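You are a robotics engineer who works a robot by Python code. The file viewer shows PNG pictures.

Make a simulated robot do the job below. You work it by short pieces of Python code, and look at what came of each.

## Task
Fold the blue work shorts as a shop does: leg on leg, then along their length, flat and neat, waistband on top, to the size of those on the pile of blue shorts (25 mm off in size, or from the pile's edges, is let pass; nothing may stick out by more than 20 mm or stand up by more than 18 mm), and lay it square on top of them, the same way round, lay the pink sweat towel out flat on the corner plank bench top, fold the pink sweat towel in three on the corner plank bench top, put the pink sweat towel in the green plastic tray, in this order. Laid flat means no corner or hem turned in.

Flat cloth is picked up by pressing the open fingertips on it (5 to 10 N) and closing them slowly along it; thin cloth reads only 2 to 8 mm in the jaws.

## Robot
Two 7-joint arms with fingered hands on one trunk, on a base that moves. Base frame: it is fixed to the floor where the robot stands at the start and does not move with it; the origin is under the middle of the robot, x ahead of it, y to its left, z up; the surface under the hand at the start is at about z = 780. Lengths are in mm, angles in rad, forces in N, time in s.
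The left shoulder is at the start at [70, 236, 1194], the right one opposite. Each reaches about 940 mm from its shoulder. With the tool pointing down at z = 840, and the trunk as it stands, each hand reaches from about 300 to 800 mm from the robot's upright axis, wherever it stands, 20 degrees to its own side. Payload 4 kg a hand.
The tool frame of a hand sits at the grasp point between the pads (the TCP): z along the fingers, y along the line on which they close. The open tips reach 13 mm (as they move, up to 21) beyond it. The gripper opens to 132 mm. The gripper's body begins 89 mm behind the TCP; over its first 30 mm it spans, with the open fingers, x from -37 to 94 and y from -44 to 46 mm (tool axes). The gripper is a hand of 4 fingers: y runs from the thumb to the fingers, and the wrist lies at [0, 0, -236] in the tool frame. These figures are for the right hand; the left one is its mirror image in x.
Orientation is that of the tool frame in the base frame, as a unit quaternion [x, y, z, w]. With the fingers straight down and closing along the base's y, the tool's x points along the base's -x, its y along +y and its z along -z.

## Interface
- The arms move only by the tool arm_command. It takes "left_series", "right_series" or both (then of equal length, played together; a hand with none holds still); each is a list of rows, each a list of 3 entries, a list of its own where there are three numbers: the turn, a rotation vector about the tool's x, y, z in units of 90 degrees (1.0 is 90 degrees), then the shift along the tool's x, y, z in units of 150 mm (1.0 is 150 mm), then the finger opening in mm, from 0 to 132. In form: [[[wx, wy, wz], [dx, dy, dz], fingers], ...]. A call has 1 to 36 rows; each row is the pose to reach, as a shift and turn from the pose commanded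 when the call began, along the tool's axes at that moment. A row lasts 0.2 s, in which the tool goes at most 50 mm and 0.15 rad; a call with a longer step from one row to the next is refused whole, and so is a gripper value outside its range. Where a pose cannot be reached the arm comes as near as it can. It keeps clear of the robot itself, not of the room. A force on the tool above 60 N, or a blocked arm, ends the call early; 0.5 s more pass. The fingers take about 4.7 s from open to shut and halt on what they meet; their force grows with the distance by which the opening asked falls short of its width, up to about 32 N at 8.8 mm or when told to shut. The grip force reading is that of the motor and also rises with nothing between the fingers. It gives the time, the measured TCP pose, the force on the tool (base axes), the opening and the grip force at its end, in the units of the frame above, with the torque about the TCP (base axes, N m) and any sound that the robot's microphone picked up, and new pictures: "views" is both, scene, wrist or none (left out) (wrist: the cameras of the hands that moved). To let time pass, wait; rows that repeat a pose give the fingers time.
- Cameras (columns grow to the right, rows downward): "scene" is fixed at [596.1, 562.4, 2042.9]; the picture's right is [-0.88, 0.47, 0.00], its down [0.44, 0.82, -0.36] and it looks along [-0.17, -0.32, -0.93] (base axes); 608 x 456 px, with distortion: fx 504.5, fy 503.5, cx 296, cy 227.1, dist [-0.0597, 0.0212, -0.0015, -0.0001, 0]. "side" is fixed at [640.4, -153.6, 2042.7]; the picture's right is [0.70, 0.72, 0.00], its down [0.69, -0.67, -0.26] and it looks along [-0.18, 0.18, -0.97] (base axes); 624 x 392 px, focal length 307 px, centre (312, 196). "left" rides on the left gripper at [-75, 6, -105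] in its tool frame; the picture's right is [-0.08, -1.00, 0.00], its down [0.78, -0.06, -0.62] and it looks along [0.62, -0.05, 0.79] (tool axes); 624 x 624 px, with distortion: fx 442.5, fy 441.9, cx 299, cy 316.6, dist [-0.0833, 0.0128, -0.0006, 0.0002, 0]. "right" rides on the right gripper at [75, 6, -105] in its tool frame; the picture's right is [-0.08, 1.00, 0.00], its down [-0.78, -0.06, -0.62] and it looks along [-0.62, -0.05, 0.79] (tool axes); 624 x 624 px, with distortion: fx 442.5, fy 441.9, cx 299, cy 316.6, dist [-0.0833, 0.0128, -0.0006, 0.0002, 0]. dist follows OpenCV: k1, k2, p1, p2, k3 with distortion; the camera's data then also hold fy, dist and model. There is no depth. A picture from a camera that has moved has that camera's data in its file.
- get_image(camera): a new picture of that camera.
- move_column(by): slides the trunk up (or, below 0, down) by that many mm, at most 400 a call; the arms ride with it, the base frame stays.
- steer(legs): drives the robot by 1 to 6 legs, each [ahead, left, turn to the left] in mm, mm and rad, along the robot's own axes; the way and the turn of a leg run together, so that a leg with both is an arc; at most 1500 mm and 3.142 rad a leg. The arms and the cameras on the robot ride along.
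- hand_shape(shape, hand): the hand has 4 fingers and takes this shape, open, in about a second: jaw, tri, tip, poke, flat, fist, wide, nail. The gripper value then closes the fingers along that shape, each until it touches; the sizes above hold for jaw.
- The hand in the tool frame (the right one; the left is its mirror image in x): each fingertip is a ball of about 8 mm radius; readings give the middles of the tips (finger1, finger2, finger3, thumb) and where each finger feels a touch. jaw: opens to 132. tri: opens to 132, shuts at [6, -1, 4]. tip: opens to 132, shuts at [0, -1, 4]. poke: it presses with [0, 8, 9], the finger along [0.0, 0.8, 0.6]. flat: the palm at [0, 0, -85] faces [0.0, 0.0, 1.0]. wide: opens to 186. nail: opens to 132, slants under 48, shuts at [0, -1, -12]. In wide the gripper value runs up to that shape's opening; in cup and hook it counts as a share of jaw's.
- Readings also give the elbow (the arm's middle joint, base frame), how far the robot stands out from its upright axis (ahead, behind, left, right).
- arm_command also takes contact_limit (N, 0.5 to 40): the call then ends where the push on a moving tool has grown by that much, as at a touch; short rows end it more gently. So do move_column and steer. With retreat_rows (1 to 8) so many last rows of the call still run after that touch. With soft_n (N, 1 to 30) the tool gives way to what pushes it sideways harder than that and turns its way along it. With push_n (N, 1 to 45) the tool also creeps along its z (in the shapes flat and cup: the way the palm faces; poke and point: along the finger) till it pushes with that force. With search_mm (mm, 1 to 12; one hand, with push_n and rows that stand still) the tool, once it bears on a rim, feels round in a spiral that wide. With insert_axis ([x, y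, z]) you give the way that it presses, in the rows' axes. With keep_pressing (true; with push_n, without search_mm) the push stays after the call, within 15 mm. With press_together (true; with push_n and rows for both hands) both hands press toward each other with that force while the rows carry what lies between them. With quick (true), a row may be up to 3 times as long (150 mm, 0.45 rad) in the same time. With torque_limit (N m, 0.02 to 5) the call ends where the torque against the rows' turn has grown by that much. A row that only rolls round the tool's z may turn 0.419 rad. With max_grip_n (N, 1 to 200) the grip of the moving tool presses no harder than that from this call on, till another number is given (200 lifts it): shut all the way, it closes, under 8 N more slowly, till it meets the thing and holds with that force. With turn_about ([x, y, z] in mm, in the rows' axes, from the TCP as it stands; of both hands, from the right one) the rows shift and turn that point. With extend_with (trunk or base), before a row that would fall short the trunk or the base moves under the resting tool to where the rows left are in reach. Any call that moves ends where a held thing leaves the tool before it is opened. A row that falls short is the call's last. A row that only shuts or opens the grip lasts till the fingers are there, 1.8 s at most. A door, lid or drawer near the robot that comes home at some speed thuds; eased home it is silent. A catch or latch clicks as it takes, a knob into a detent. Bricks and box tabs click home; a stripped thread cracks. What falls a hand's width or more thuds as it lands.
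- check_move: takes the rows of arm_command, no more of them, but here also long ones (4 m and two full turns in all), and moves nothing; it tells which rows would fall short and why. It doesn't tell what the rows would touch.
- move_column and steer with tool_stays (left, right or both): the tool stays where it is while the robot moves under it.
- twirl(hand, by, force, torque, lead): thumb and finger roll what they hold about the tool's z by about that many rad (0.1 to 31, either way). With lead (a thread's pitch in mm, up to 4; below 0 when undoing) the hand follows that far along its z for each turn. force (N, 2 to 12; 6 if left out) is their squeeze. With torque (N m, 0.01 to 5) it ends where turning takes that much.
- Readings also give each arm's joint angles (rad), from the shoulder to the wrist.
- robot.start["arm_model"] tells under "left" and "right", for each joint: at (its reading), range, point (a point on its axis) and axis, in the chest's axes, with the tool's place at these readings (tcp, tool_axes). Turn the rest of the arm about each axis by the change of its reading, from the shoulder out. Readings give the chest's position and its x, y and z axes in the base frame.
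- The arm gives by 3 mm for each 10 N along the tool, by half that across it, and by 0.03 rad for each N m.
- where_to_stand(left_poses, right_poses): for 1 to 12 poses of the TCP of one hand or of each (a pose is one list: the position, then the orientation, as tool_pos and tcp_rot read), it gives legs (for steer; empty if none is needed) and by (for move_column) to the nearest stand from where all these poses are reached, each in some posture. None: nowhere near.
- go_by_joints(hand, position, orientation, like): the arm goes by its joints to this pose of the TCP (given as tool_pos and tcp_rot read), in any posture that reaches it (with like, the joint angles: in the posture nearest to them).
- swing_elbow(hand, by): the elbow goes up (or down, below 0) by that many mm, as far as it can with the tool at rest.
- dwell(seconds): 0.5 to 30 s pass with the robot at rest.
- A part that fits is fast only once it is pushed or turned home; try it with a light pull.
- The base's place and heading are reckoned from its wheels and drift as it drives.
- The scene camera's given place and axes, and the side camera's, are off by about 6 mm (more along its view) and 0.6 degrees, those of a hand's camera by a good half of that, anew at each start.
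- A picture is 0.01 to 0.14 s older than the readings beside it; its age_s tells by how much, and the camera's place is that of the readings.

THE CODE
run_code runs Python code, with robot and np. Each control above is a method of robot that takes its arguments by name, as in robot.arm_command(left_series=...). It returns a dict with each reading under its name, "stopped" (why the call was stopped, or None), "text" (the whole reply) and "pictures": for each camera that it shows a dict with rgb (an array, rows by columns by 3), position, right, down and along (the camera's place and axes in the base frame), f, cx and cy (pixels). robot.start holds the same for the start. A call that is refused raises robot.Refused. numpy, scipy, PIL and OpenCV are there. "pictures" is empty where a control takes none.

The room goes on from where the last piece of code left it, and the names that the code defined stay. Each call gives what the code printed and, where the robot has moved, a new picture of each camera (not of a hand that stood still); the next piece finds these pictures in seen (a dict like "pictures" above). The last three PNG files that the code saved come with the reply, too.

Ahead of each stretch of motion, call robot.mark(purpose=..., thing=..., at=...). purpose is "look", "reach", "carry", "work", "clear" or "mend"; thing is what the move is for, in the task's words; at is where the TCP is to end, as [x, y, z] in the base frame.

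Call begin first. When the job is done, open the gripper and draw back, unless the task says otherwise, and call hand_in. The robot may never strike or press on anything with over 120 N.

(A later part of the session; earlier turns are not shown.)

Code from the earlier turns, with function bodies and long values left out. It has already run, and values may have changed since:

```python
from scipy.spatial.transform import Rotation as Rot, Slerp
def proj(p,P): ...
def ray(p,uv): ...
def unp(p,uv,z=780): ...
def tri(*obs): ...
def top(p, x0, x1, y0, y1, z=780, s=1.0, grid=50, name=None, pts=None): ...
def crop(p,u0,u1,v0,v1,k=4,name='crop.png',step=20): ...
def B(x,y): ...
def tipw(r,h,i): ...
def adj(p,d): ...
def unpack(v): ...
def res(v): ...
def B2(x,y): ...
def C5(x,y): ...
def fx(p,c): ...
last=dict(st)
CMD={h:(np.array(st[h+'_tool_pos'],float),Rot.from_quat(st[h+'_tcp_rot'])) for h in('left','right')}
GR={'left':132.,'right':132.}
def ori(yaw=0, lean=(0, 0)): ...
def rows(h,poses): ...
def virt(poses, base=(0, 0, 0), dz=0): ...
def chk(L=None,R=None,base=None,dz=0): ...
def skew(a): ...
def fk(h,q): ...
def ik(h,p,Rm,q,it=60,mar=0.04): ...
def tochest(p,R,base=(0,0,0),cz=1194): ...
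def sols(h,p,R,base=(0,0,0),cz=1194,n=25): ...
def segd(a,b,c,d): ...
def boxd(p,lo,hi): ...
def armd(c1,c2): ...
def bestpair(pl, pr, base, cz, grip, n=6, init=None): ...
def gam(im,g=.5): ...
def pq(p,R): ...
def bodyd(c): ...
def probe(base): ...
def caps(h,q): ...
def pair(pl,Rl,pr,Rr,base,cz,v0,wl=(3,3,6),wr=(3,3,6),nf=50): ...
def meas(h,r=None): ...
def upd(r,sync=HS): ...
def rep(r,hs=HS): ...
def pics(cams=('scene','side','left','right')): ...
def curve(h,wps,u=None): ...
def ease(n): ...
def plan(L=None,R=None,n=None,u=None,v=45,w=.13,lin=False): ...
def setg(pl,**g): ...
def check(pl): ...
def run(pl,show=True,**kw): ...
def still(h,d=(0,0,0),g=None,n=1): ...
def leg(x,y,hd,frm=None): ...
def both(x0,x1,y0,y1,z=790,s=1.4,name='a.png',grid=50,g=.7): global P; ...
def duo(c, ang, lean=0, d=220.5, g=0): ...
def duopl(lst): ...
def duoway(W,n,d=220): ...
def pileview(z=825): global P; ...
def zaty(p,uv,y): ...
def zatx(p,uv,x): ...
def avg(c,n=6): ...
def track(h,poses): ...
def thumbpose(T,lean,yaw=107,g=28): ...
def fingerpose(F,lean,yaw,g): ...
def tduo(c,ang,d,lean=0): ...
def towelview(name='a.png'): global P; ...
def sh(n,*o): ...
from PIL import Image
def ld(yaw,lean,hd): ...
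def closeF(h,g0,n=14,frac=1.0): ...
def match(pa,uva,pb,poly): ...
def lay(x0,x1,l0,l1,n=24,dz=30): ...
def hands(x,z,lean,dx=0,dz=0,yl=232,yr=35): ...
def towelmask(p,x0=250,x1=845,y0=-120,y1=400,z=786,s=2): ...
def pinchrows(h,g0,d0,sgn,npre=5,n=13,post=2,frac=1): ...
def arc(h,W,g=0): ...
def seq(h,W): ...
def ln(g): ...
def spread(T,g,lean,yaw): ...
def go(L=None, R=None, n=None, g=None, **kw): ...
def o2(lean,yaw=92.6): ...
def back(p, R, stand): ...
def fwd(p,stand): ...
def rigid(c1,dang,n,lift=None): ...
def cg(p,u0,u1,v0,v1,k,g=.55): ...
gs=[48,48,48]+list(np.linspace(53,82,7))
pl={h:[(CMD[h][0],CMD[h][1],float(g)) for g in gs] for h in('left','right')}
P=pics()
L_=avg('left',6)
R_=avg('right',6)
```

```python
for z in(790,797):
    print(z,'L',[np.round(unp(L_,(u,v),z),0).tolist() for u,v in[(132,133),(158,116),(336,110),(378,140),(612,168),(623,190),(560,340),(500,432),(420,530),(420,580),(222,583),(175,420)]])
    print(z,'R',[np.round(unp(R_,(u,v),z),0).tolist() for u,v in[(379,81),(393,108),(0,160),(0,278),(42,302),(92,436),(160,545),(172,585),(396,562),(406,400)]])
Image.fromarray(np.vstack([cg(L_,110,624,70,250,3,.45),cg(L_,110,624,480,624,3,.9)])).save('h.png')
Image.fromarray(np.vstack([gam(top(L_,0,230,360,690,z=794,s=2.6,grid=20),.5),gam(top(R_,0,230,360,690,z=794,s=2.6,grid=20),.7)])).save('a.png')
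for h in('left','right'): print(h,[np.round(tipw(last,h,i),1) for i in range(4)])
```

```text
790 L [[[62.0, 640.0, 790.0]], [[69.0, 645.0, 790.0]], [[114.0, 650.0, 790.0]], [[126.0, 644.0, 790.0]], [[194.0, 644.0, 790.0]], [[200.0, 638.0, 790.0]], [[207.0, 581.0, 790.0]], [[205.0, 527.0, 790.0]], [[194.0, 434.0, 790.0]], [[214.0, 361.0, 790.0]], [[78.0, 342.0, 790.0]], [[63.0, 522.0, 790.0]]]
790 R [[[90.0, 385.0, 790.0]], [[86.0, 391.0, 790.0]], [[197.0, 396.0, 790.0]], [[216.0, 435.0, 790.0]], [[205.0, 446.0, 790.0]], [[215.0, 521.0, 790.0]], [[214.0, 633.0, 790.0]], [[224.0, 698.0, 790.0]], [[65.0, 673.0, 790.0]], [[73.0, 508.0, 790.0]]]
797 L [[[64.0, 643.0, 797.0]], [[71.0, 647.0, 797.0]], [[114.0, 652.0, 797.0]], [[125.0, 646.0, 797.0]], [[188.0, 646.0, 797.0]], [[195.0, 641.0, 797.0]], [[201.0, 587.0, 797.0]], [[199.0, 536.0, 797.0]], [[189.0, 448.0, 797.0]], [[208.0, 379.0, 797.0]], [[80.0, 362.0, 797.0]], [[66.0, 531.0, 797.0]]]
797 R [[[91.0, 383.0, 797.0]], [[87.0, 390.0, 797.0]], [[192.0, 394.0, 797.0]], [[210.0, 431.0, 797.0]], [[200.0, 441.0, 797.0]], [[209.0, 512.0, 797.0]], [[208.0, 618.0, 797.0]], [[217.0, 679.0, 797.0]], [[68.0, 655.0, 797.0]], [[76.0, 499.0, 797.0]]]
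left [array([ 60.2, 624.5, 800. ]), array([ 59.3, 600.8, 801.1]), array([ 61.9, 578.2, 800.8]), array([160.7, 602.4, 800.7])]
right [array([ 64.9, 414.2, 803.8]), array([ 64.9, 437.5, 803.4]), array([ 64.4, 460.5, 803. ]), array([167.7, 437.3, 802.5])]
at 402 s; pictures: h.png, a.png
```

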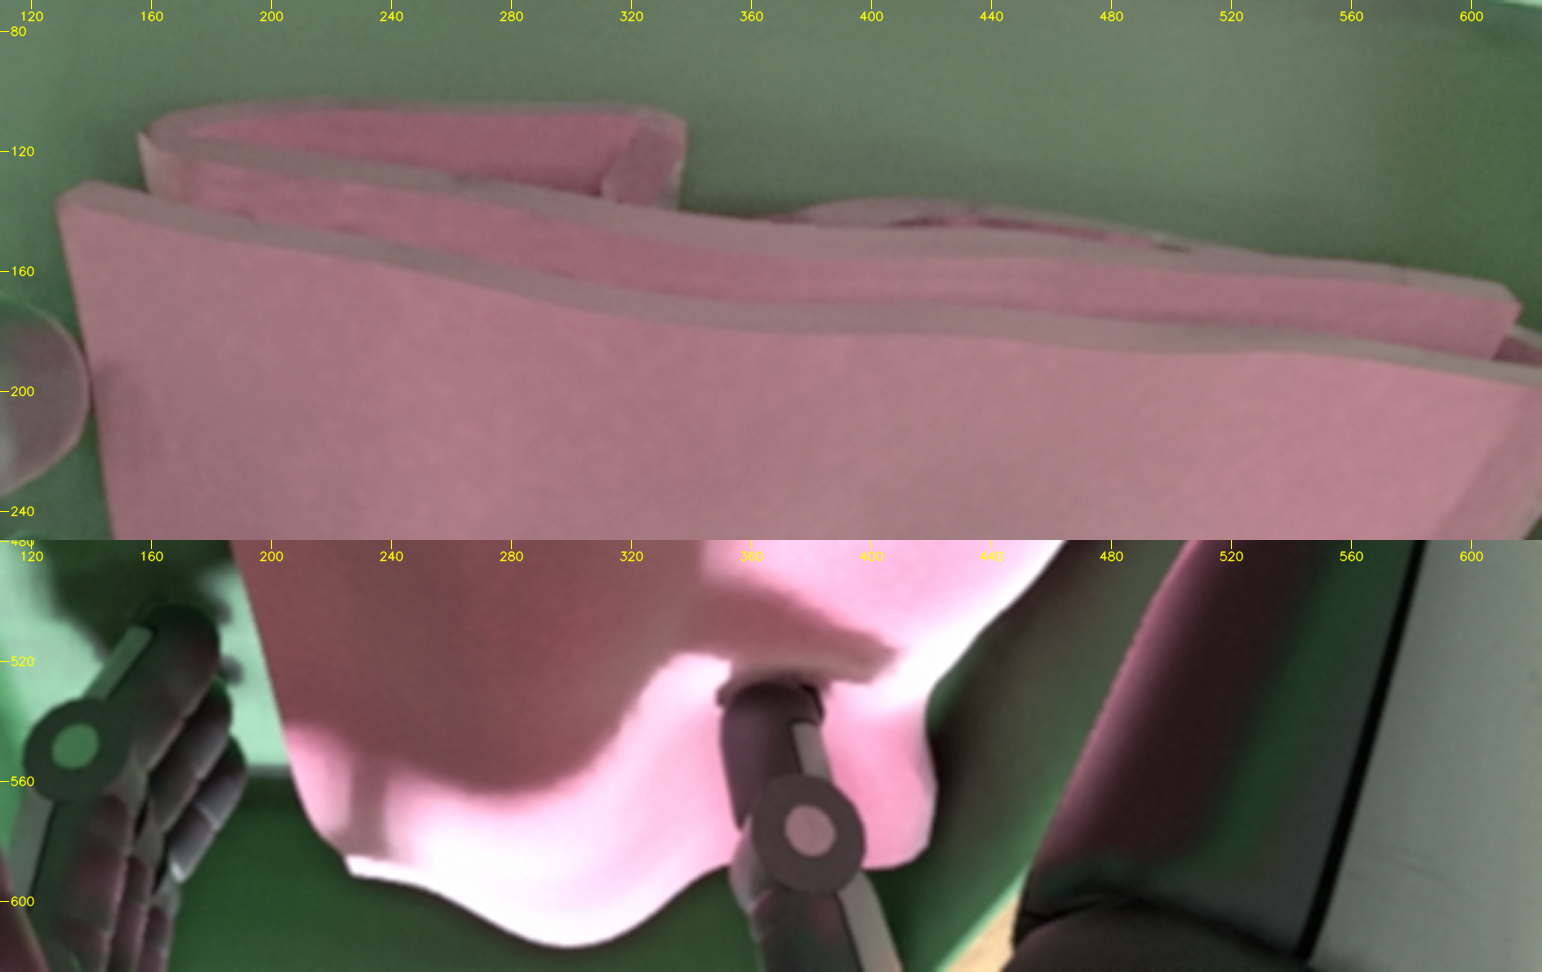

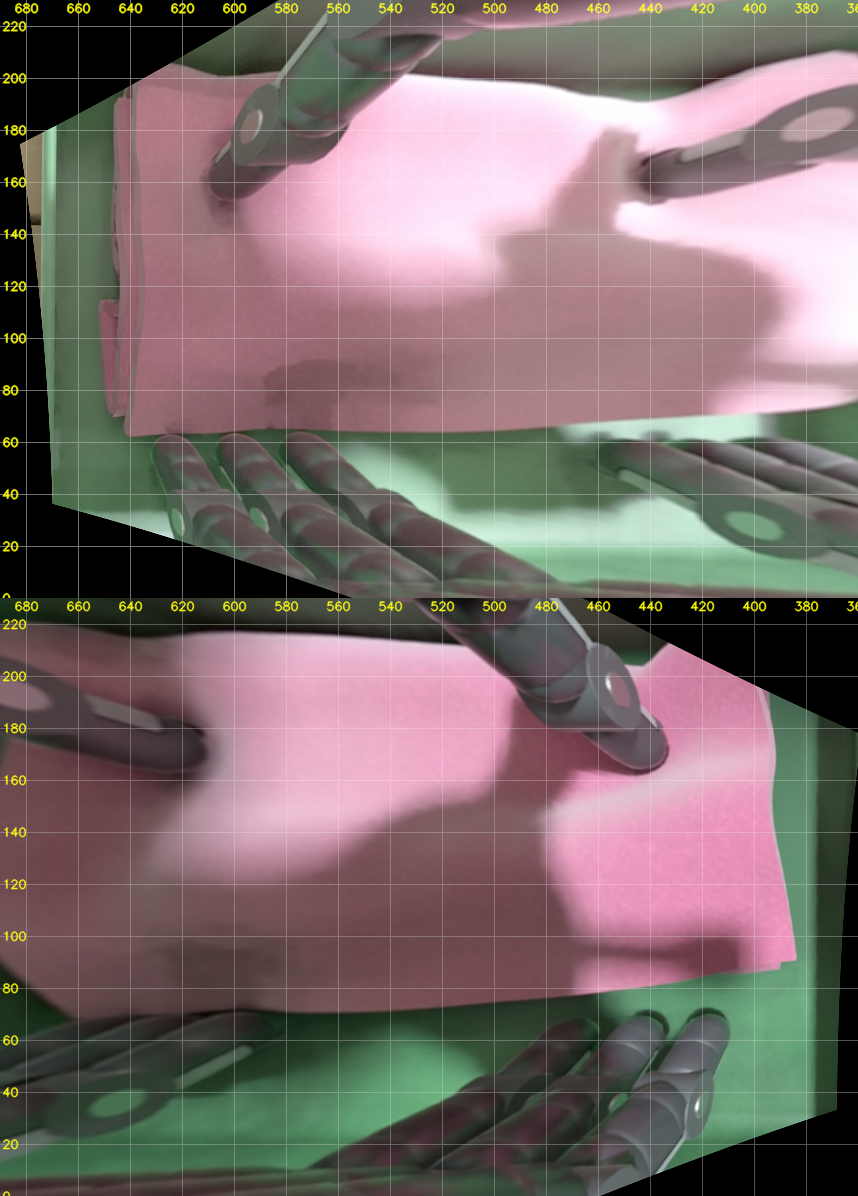

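```python
robot.mark(purpose='work',thing='pink sweat towel',at=[128,520,806])
tg={'left':(np.array([122.,600,828]),62.),'right':(np.array([134.,432,830]),52.)}
pl={}
for h in('left','right'):
    p,R=CMD[h]; p1,g1=tg[h]; R1=ori(90.5,(-0.6,0)); o=[]
    zs=[.22,.6,.9,1,1,1,1,1]; xs=[0,0,.12,.32,.55,.77,.93,1]
    for sz,sx in zip(zs,xs):
        q=p+(p1-p)*np.array([sx,sx,sz]); o.append((q,R*Rot.from_rotvec((R.inv()*R1).as_rotvec()*sx),float(82+(g1-82)*sx)))
    pl[h]=o
print(check(pl))
r=run(pl)
L2=avg('left',6); R2=avg('right',6); S2=avg('scene',8)
Image.fromarray(gam(top(S2,0,220,350,690,z=792,s=3,grid=20),.7)).save('a.png')
Image.fromarray(np.hstack([gam(L2['rgb'],.55),gam(R2['rgb'],.7)])).save('h.png')
```

```text
every row is in reach
t 404.5 stopped None base [-60.3, 80.8, 1.077] chest z 1271.2
  left [122.3, 600.1, 826.6] z [-0.02 -0.   -1.  ] y [-1.   -0.01  0.02] F [-0.7, 0.3, -0.2] w 61.5 gf 0.3 q [1.625, 0.244, -2.093, 1.473, -1.082, 0.105, -1.401]
  right [135.0, 431.6, 827.7] z [-0.02 -0.   -1.  ] y [-1.   -0.01  0.02] F [-0.8, -0.4, -0.2] w 52.4 gf 0.1 q [1.581, 0.183, -2.011, 1.876, -1.126, -0.11, 1.161]
   ! left joints allow a turn about the tool's z of: [1.745, -4.538]
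   ! right joints allow a turn about the tool's z of: [1.92, -4.363]
at 405 s; pictures: scene, right, left, side, a.png, h.png
```

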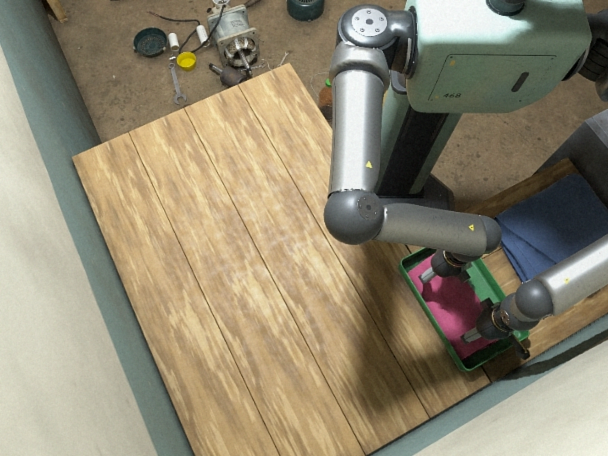

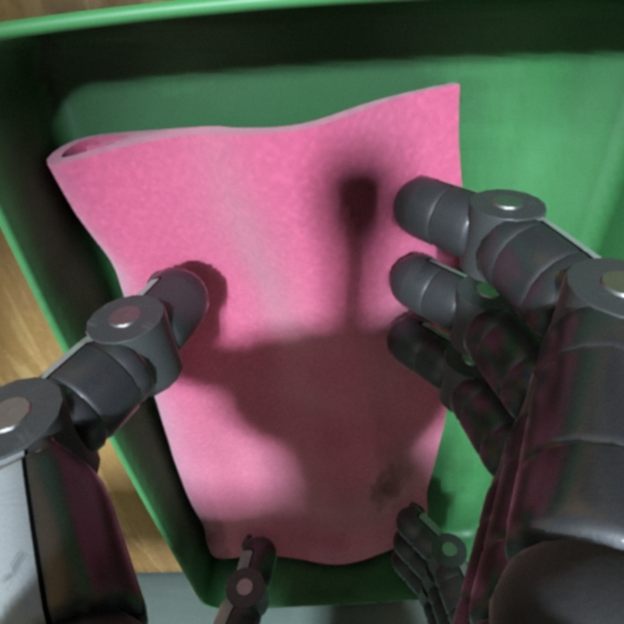

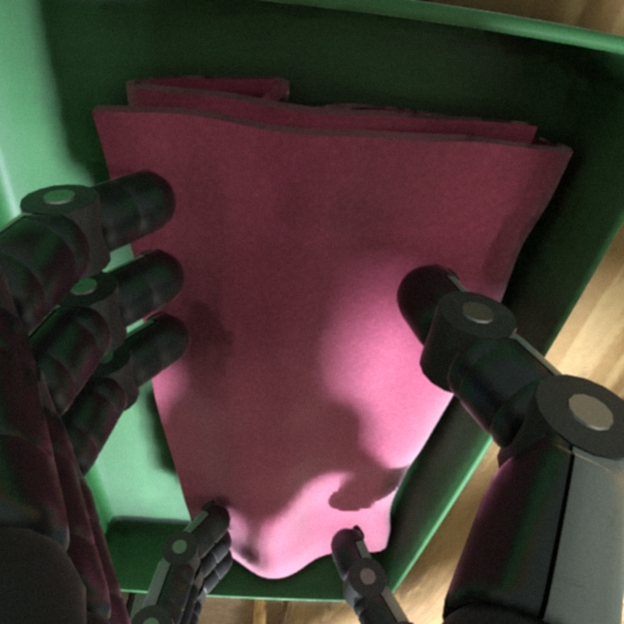

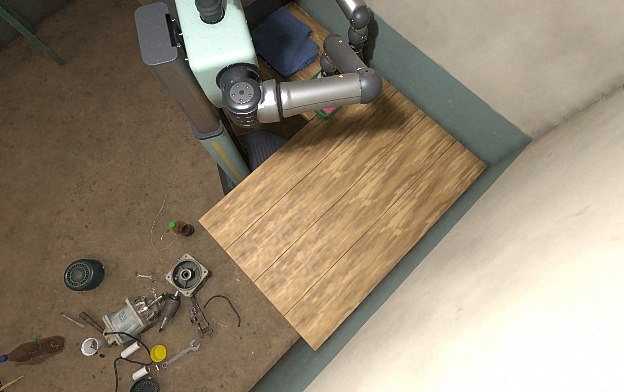

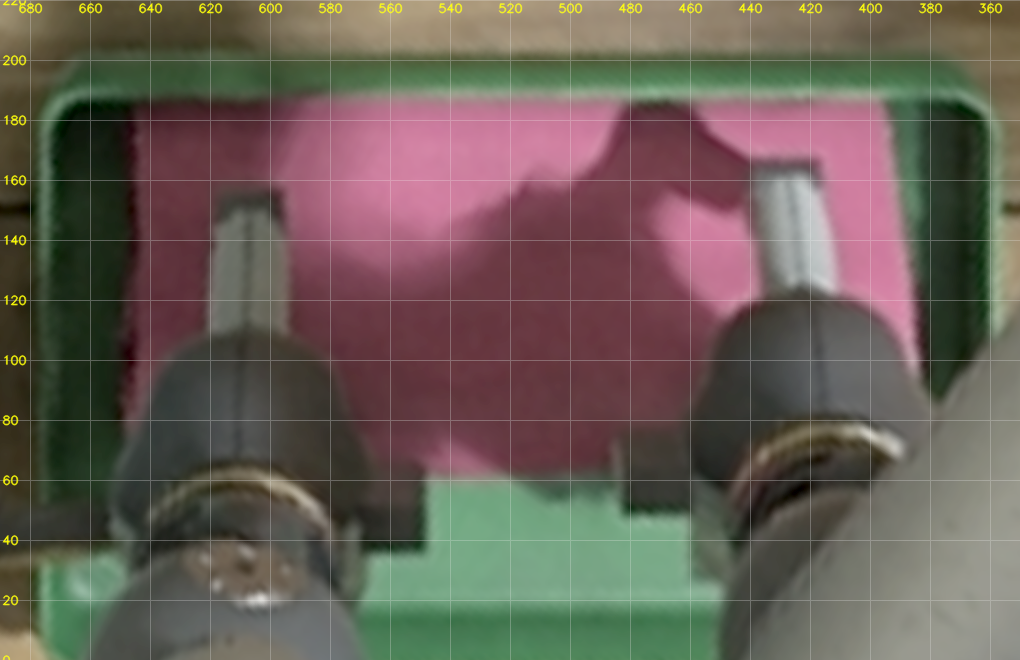

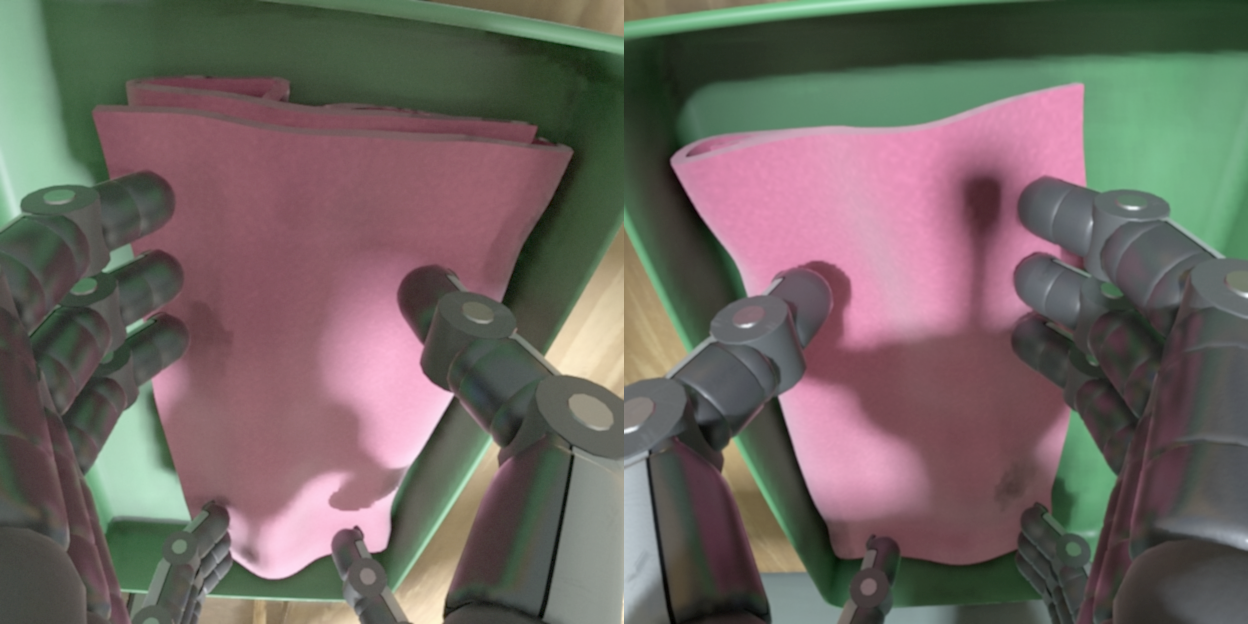

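```python
def aty(p,uv,y):
    d=ray(p,uv)[0]; t=(y-p['position'][1])/d[1]; return np.round(p['position']+d*t,1).tolist()
print('right end from left cam',[aty(L2,uv,394) for uv in[(232,556),(255,573),(275,579),(300,571),(330,555),(385,549)]])
print('left end from right cam',[aty(R2,uv,632) for uv in[(212,556),(232,560),(280,558),(310,562),(340,565),(370,558),(393,549)]])
print('corner L top flap',tri((L_,(132,133)),(L2,(94,108))))
print('first fold L',tri((L_,(158,116)),(L2,(127,82))))
print('pleat',tri((L_,(337,111)),(L2,(289,81))))
print('mid end',tri((L_,(616,170)),(L2,(536,125))))
print('corner R top flap',tri((R_,(379,81)),(R2,(459,84))))
for z in(790,797):
    print(z,'L',[np.round(unp(L2,uv,z)[0],0).tolist() for uv in[(94,108),(127,82),(289,81),(536,125),(572,150),(520,250),(450,400),(410,465),(390,520),(155,400)]])
    print(z,'R',[np.round(unp(R2,uv,z)[0],0).tolist() for uv in[(459,84),(461,180),(48,160),(118,275),(160,410),(205,530),(440,440)]])
Image.fromarray(np.vstack([cg(L2,80,594,50,200,3,.45),cg(L2,80,594,480,624,3,.9),cg(R2,20,534,60,200,3,.9),cg(R2,20,534,500,624,3,.6)])).save('h.png')
Image.fromarray(np.vstack([gam(top(L2,0,230,360,690,z=794,s=2.6,grid=20),.5),gam(top(R2,0,230,360,690,z=794,s=2.6,grid=20),.7)])).save('a.png')
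```

```text
right end from left cam [[99.1, 394.0, 814.0], [114.0, 394.0, 823.2], [126.1, 394.0, 826.0], [141.0, 394.0, 820.6], [159.7, 394.0, 810.0], [195.3, 394.0, 804.7]]
left end from right cam [[202.3, 632.0, 814.5], [189.6, 632.0, 817.4], [160.2, 632.0, 817.4], [142.2, 632.0, 820.7], [124.4, 632.0, 823.5], [106.2, 632.0, 820.5], [91.6, 632.0, 816.1]]
corner L top flap (array([ 75.84096819, 651.82161995, 833.19475897]), [1.8, 1.8])
first fold L (array([ 77.66083246, 653.05861554, 819.82297391]), [0.0, 0.0])
pleat (array([114.20805956, 651.72737033, 795.91450333]), [0.3, 0.3])
mid end (array([178.73343548, 650.40425056, 811.48154328]), [0.8, 0.8])
corner R top flap (array([ 96.23174664, 377.66319507, 827.64538459]), [0.3, 0.3])
790 L [[56.0, 639.0, 790.0], [67.0, 647.0, 790.0], [114.0, 651.0, 790.0], [190.0, 647.0, 790.0], [205.0, 641.0, 790.0], [202.0, 604.0, 790.0], [201.0, 522.0, 790.0], [195.0, 467.0, 790.0], [198.0, 404.0, 790.0], [60.0, 507.0, 790.0]]
790 R [[83.0, 385.0, 790.0], [78.0, 415.0, 790.0], [215.0, 397.0, 790.0], [205.0, 443.0, 790.0], [209.0, 522.0, 790.0], [213.0, 647.0, 790.0], [66.0, 561.0, 790.0]]
797 L [[59.0, 641.0, 797.0], [69.0, 649.0, 797.0], [114.0, 652.0, 797.0], [187.0, 648.0, 797.0], [200.0, 643.0, 797.0], [198.0, 608.0, 797.0], [196.0, 530.0, 797.0], [191.0, 478.0, 797.0], [194.0, 418.0, 797.0], [63.0, 516.0, 797.0]]
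797 R [[86.0, 383.0, 797.0], [81.0, 412.0, 797.0], [211.0, 395.0, 797.0], [201.0, 439.0, 797.0], [206.0, 514.0, 797.0], [209.0, 633.0, 797.0], [70.0, 551.0, 797.0]]
at 405 s; pictures: h.png, a.png
```

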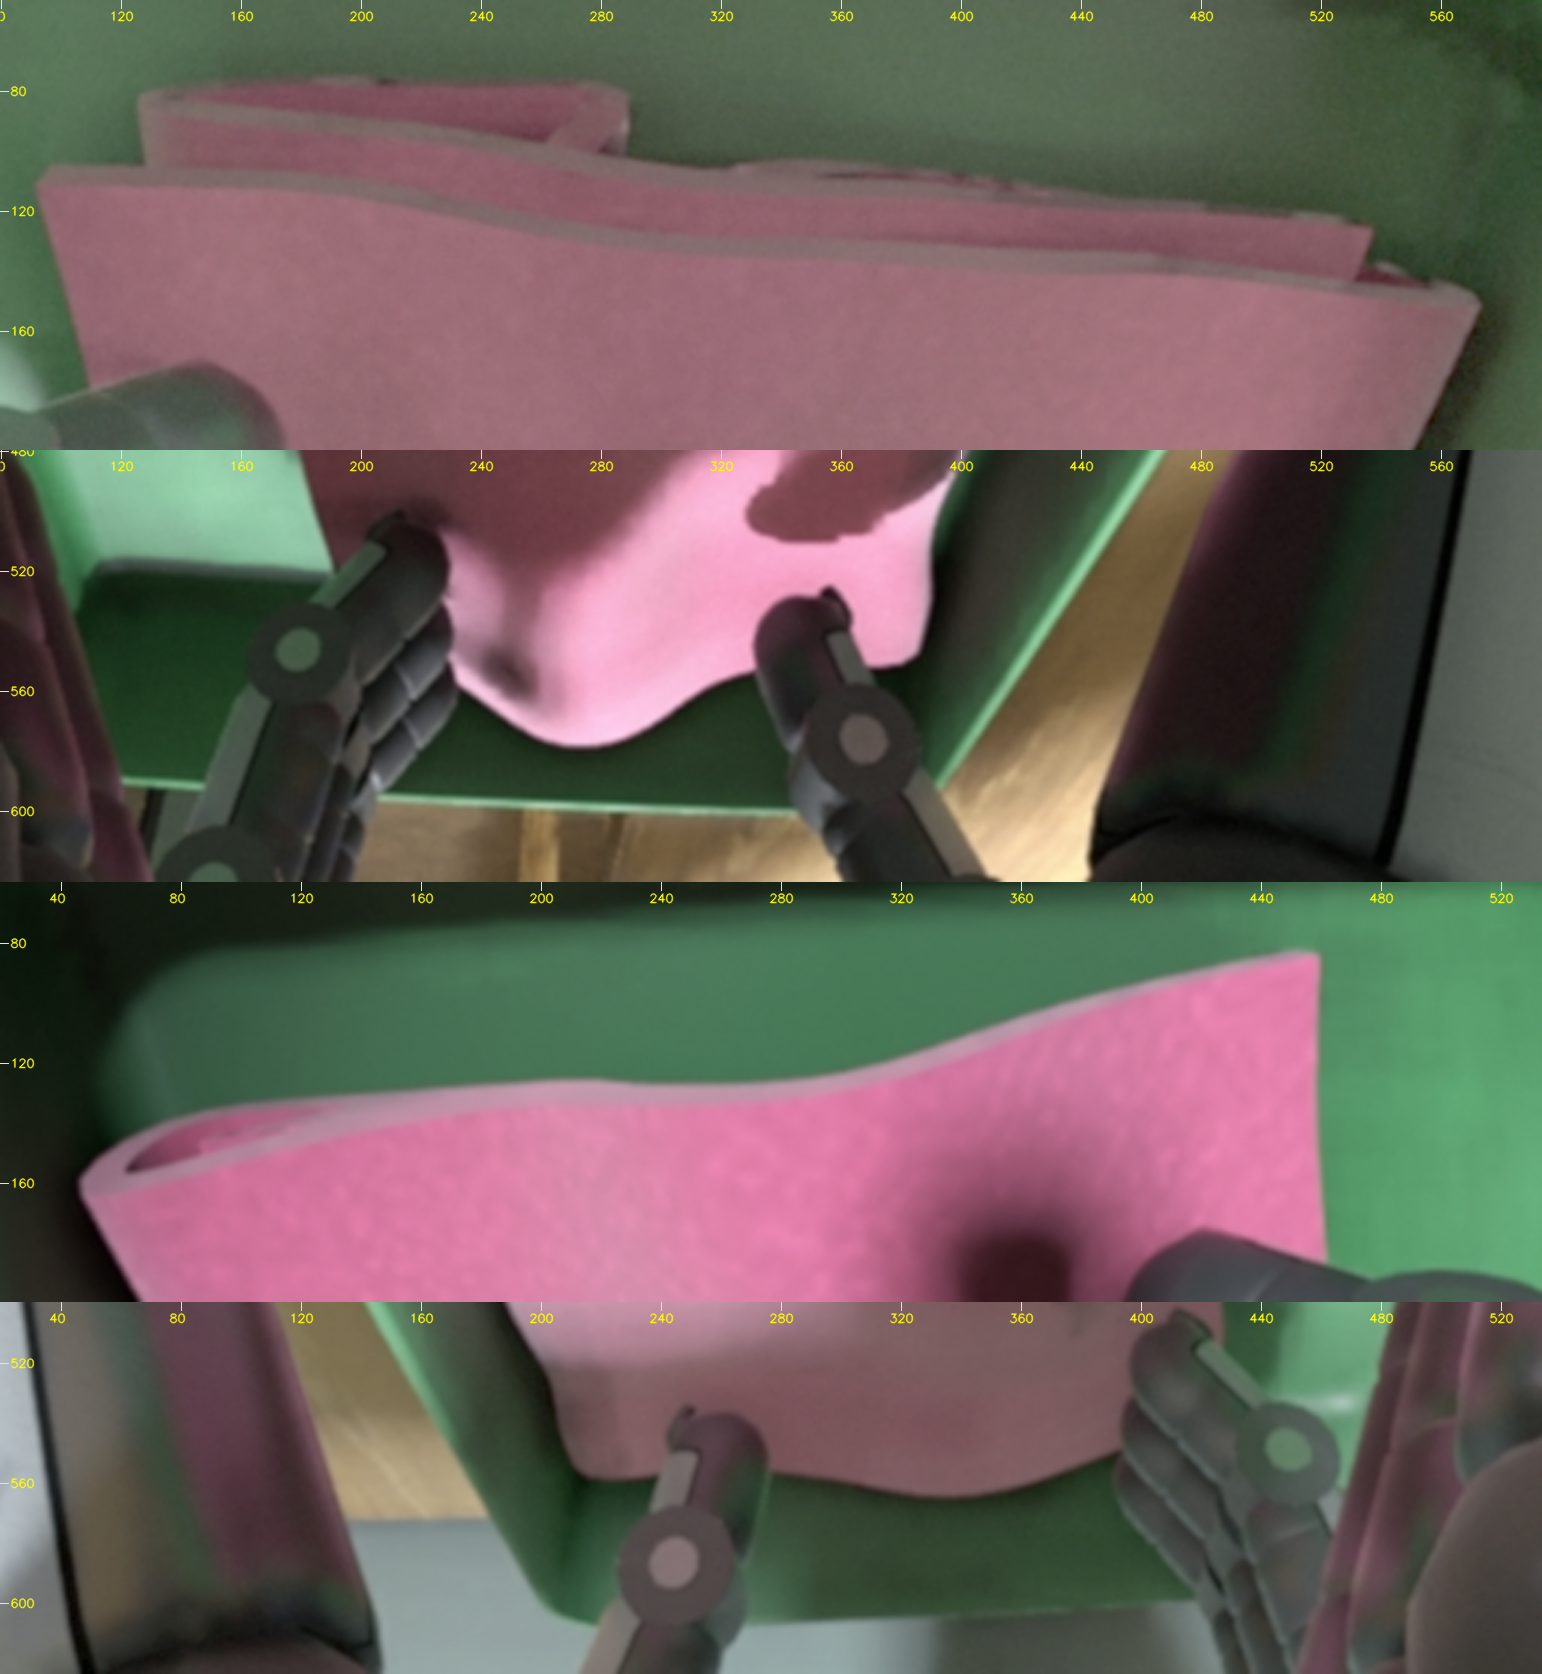

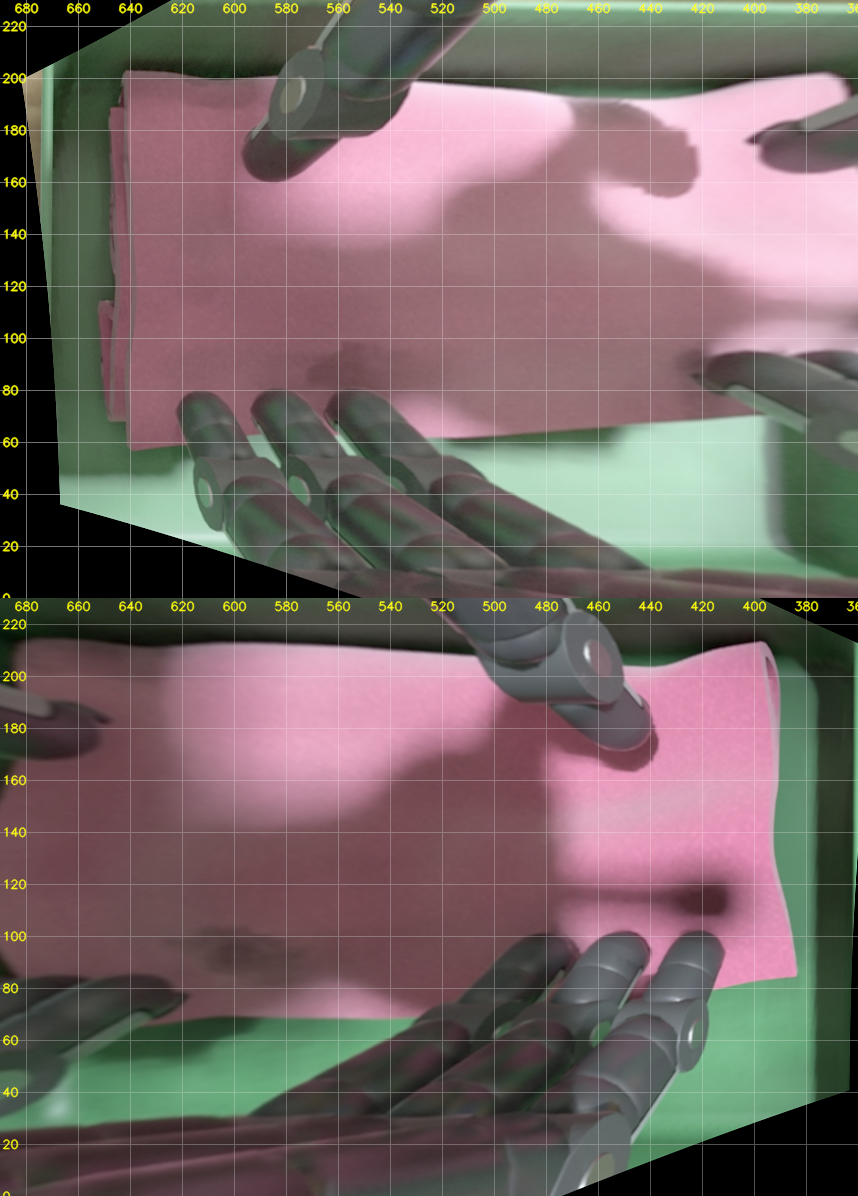

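```python
robot.mark(purpose='work',thing='pink sweat towel',at=[120,516,806])
zt={'left':806.5,'right':808.5}; xt={'left':123.5,'right':135.5}
pl={}
for h in('left','right'):
    p,R=CMD[h]; p1=np.array([xt[h],p[1],zt[h]]); pl[h]=[(p+(p1-p)*s,R,GR[h]) for s in ease(5)]
r=run(pl)
if not r['stopped']:
    dg={'left':15.,'right':20.}; pl={}
    for h in('left','right'):
        p,R=CMD[h]; g0=GR[h]
        pl[h]=[(p,R,g0)]*4+[(p+np.array([-dg[h]*s/2,0,0]),R,g0+dg[h]*s) for s in np.linspace(0,1,5)[1:]]
    r=run(pl,push_n=7)
L3=avg('left',4); R3=avg('right',4); S3=avg('scene',4)
Image.fromarray(gam(top(S3,0,220,350,690,z=792,s=3,grid=20),.7)).save('a.png')
Image.fromarray(np.hstack([gam(L3['rgb'],.55),gam(R3['rgb'],.7)])).save('h.png')
for h in('left','right'): print(h,[np.round(tipw(last,h,i),1) for i in range(4)])
```

```text
t 406.3 stopped None base [-60.3, 80.8, 1.077] chest z 1271.5
  left [123.7, 600.0, 808.1] z [-0.02 -0.   -1.  ] y [-1.   -0.01  0.02] F [-0.8, 1.0, 8.4] w 61.2 gf 0.1 q [1.588, 0.225, -2.108, 1.428, -1.059, 0.091, -1.417]
  right [136.0, 432.2, 809.8] z [-0.02  0.   -1.  ] y [-1.   -0.01  0.02] F [0.3, -1.6, 9.9] w 52.0 gf 0.0 q [1.546, 0.175, -2.032, 1.836, -1.105, -0.136, 1.133]
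   ! left joints allow a turn about the tool's z of: [1.745, -4.538]
   ! right joints allow a turn about the tool's z of: [1.92, -4.363]
t 408.5 stopped None base [-60.4, 80.8, 1.077] chest z 1270.9
  left [116.5, 600.4, 806.4] z [-0.01 -0.   -1.  ] y [-1.   -0.01  0.01] F [-0.1, -0.2, 2.5] w 81.6 gf 16.9 q [1.59, 0.25, -2.108, 1.457, -1.052, 0.079, -1.419]
  right [125.7, 432.0, 809.7] z [-0.02 -0.   -1.  ] y [-1.   -0.01  0.02] F [-1.1, -0.6, 2.7] w 80.2 gf 15.8 q [1.541, 0.148, -2.025, 1.834, -1.117, -0.14, 1.155]
   ! left joints allow a turn about the tool's z of: [1.745, -4.538]
   ! right joints allow a turn about the tool's z of: [1.92, -4.363]
left [array([ 66.5, 623.1, 802. ]), array([ 67.3, 599.9, 802.5]), array([ 68. , 576.8, 801.7]), array([166.1, 601.8, 803. ])]
right [array([ 76.9, 407.9, 804. ]), array([ 76.2, 431.6, 805.7]), array([ 75.3, 455. , 805.4]), array([173.4, 432.2, 805.2])]
at 409 s; pictures: scene, right, left, side, a.png, h.png
```

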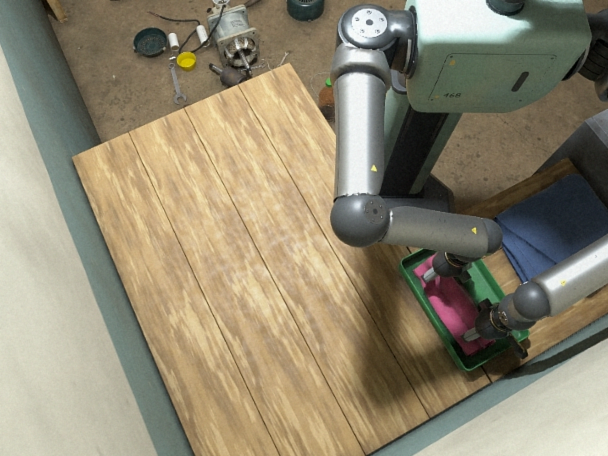

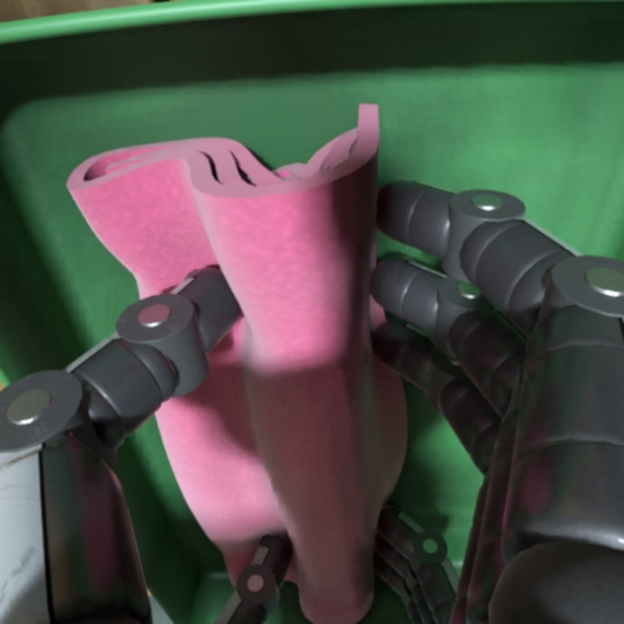

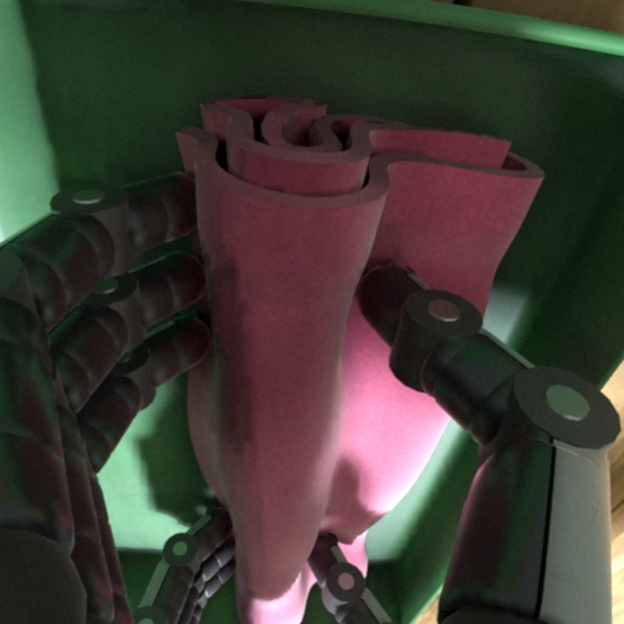

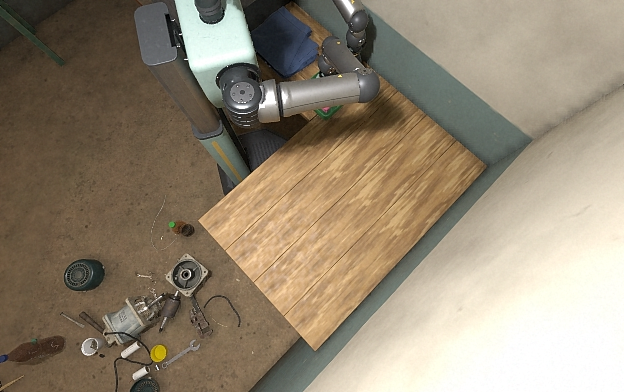

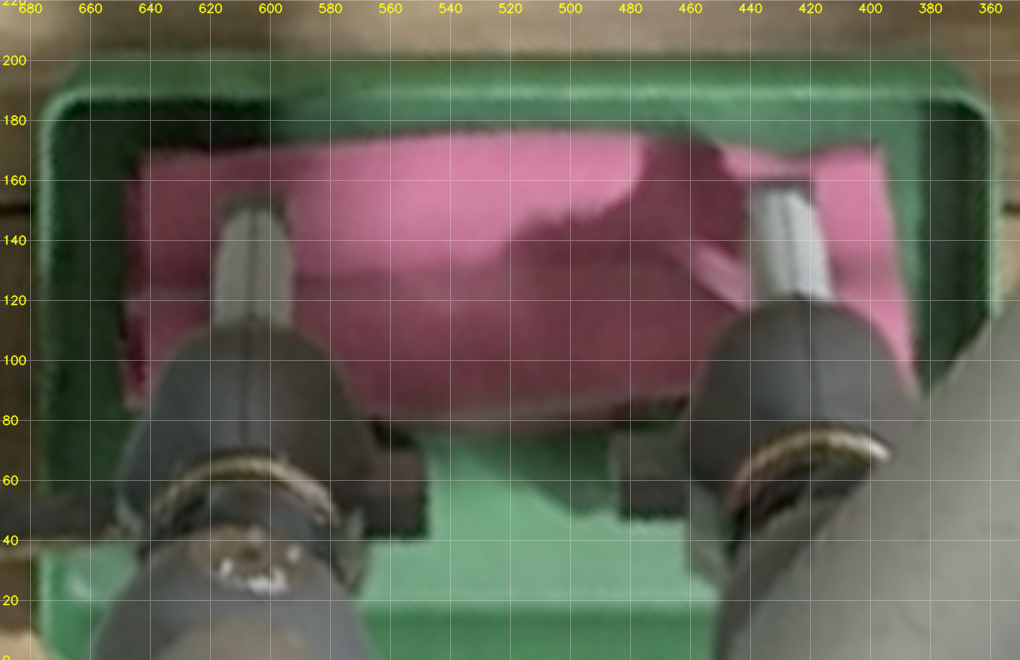

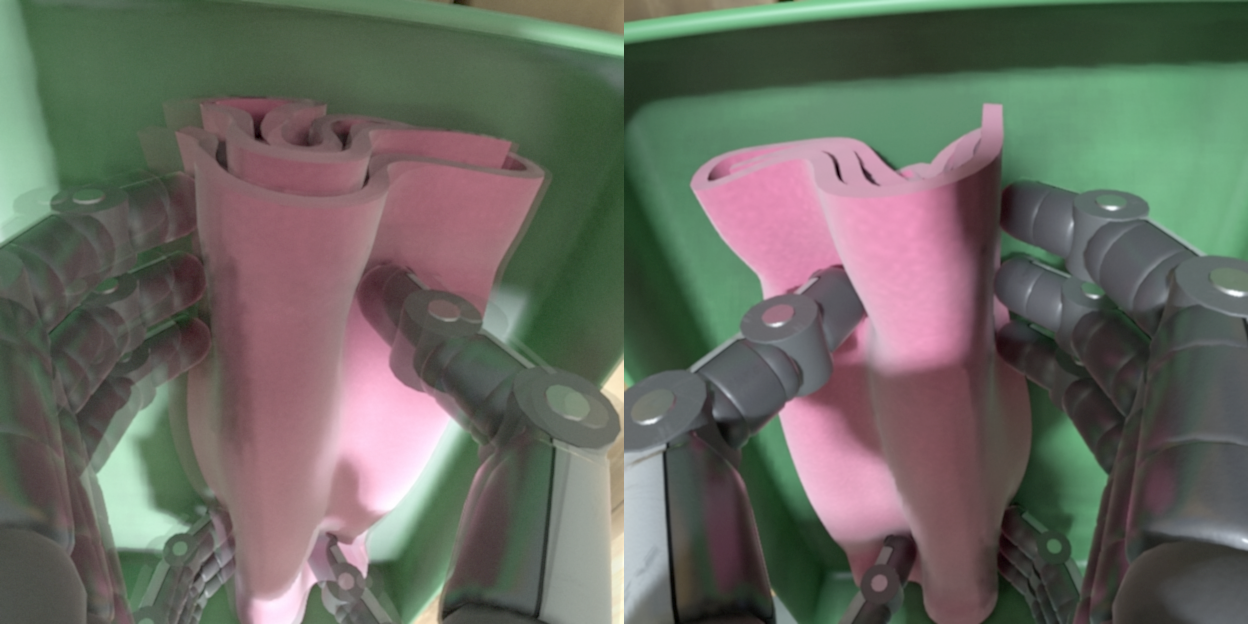

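```python
print(last['text'][:1800]); print(GR)
g=robot.get_image(camera='left'); print(g['text'][:1500])
r=robot.dwell(seconds=0.5); upd(r,()); print(r['text'][:1800])
for h in('left','right'): print(h,[np.round(tipw(last,h,i),1) for i in range(4)])
```

```text
t: 408.5
left_tool_pos: [116.5, 600.4, 806.4]
left_tcp_rot: [0.711, -0.703, -0.002, 0.005]
left_wrist_force: [-0.1, -0.2, 2.5]
left_moment: [-0.01, -0.33, -0.01]
left_gripper_width: 81.6
left_finger_force: 16.9
left_shape: jaw
left_fingertips: [[-23.3, 49.7, 4.8], [-0.1, 49.2, 4.4], [23.0, 48.7, 5.3], [-0.9, -49.6, 2.9]]
left_joint angles: [1.59, 0.25, -2.108, 1.457, -1.052, 0.079, -1.419]
left_elbow: [-128.1, 584.8, 1262.1]
right_tool_pos: [125.7, 432.0, 809.7]
right_tcp_rot: [0.711, -0.703, -0.005, 0.007]
right_wrist_force: [-1.1, -0.6, 2.7]
right_moment: [0.16, -0.2, 0.0]
right_gripper_width: 80.2
right_finger_force: 15.8
right_shape: jaw
right_fingertips: [[23.5, 49.0, 6.6], [-0.2, 49.4, 4.8], [-23.6, 50.1, 5.1], [0.3, -47.8, 3.7]]
right_joint angles: [1.541, 0.148, -2.025, 1.834, -1.117, -0.14, 1.155]
right_elbow: [362.0, 326.0, 1247.0]
left joints allow a turn about the tool's z of: [1.745, -4.538]
right joints allow a turn about the tool's z of: [1.92, -4.363]
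trunk travel left (down, up): [-751.0, 189.0]
robot x, y, heading: [-60.4, 80.8, 1.077]
stands out: [630.0, 290.0, 380.0, 330.0]
chest position: [-61.7, 85.1, 1270.9]
chest axes: [[0.4721, 0.8815, -0.0034], [-0.8815, 0.4721, -0.0006], [0.0011, 0.0033, 1.0]]
{'left': np.float64(77.0), 'right': np.float64(72.0)}
taken
t: 410.0
left_tool_pos: [116.2, 599.6, 806.6]
left_tcp_rot: [0.711, -0.703, -0.005, 0.006]
left_wrist_force: [-1.5, 0.1, 4.6]
left_mean force: [-1.04, 0.24, 4.03]
left_moment: [-0.01, -0.35, 0.0]
left_gripper_width: 43.9
left_finger_force: 0.4
left_shape: jaw
left_fingertips: [[-23.7, 31.2, 5.1], [-0.1, 32.0, 5.1], [23.0, 32.2, 5.4], [0.1, -28.8, 2.3]]
left_joint angles: [1.59, 0.246, -2.11, 1.457, -1.056, 0.077, -1.414]
left_elbow: [-126.8, 584.9, 1262.0]
right_tool_pos: [126.1, 431.5, 809.4]
right_tcp_rot: [0.71, -0.704, -0.005, 0.007]
right_wrist_force: [-1.5, -0.4, 2.3]
right_mean force: [-1.52, -0.46, 2.26]
right_moment: [0.09, -0.19, -0.01]
right_gripper_width: 39.1
right_finger_force: 1.1
right_shape: jaw
right_fingertips: [[22.4, 28.6, 5.3], [-0.1, 28.5, 4.6], [-23.1, 29.3, 5.1], [-0.5, -26.4, 3.6]]
right_joint angles: [1.539, 0.148, -2.025, 1.833, -1.119, -0.14, 1.157]
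right_elbow: [362.0, 326.0, 1247.0]
trunk travel left (down, up): [-751.0, 189.0]
robot x, y, heading: [-60.3, 80.8, 1.077]
stands out: [630.0, 290.0, 370.0, 330.0]
chest position: [-61.4, 84.9, 1271.1]
chest axes: [[0.4723, 0.8814, -0.0034], [-0.8814, 0.4723, -0.0004], [0.0013, 0.0032, 1.0]]
left [array([ 84.7, 622.9, 802. ]), array([ 84.1, 599.3, 802. ]), array([ 84.2, 576.2, 801.7]), array([145. , 599.8, 803.9])]
right [array([ 97.6, 408.8, 804.6]), array([ 97.5, 431.3, 805.3]), array([ 96.5, 454.3, 804.7]), array([152.4, 432.2, 805.4])]
at 410 s; pictures: scene, side
```

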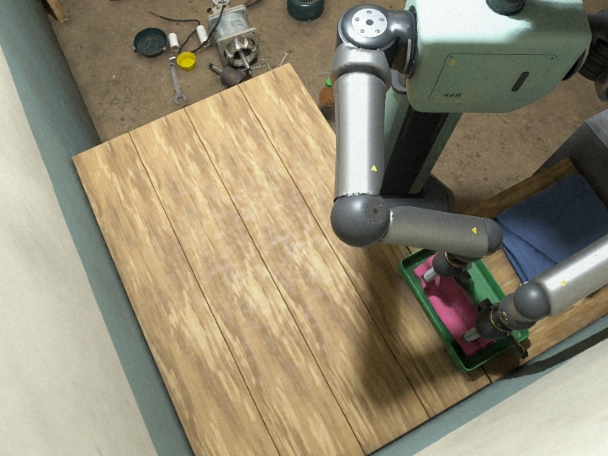

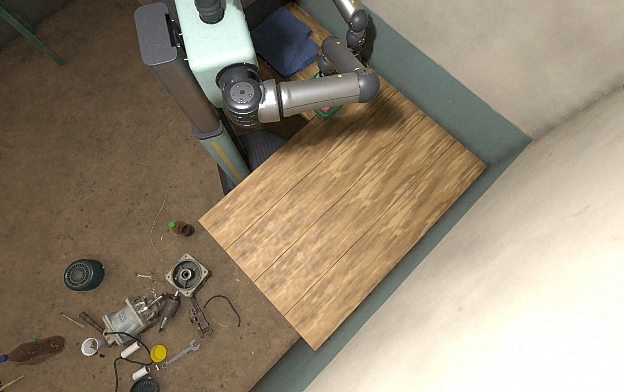

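```python
print('L distal joint g82',aty(L_,(22,198),633),' outer',aty(L_,(0,190),633))
print('R distal joint g83',aty(R_,(560,208),405),' outer',aty(R_,(598,212),405))
print('L g61',aty(L2,(61,196),632),aty(L2,(22,200),632),' mid joint',aty(L2,(-20,270),632))
print('R g52',aty(R2,(508,203),400),aty(R2,(546,210),400),' mid joint',aty(R2,(615,279),400))
L4=avg('left',6); R4=avg('right',6); S4=avg('scene',6)
Image.fromarray(np.vstack([gam(top(L4,-10,230,360,690,z=792,s=2.6,grid=20),.5),gam(top(R4,-10,230,360,690,z=792,s=2.6,grid=20),.7)])).save('a.png')
Image.fromarray(np.vstack([cg(L4,110,600,70,260,3,.45),cg(R4,20,510,70,260,3,.8)])).save('h.png')
```

```text
L distal joint g82 [44.4, 633.0, 818.0]  outer [37.3, 633.0, 814.5]
R distal joint g83 [55.8, 405.0, 827.2]  outer [48.7, 405.0, 829.9]
L g61 [66.0, 632.0, 838.2] [58.7, 632.0, 841.6]  mid joint [65.6, 632.0, 869.2]
R g52 [86.6, 400.0, 842.3] [79.9, 400.0, 846.8]  mid joint [80.7, 400.0, 874.1]
at 410 s; pictures: a.png, h.png
```

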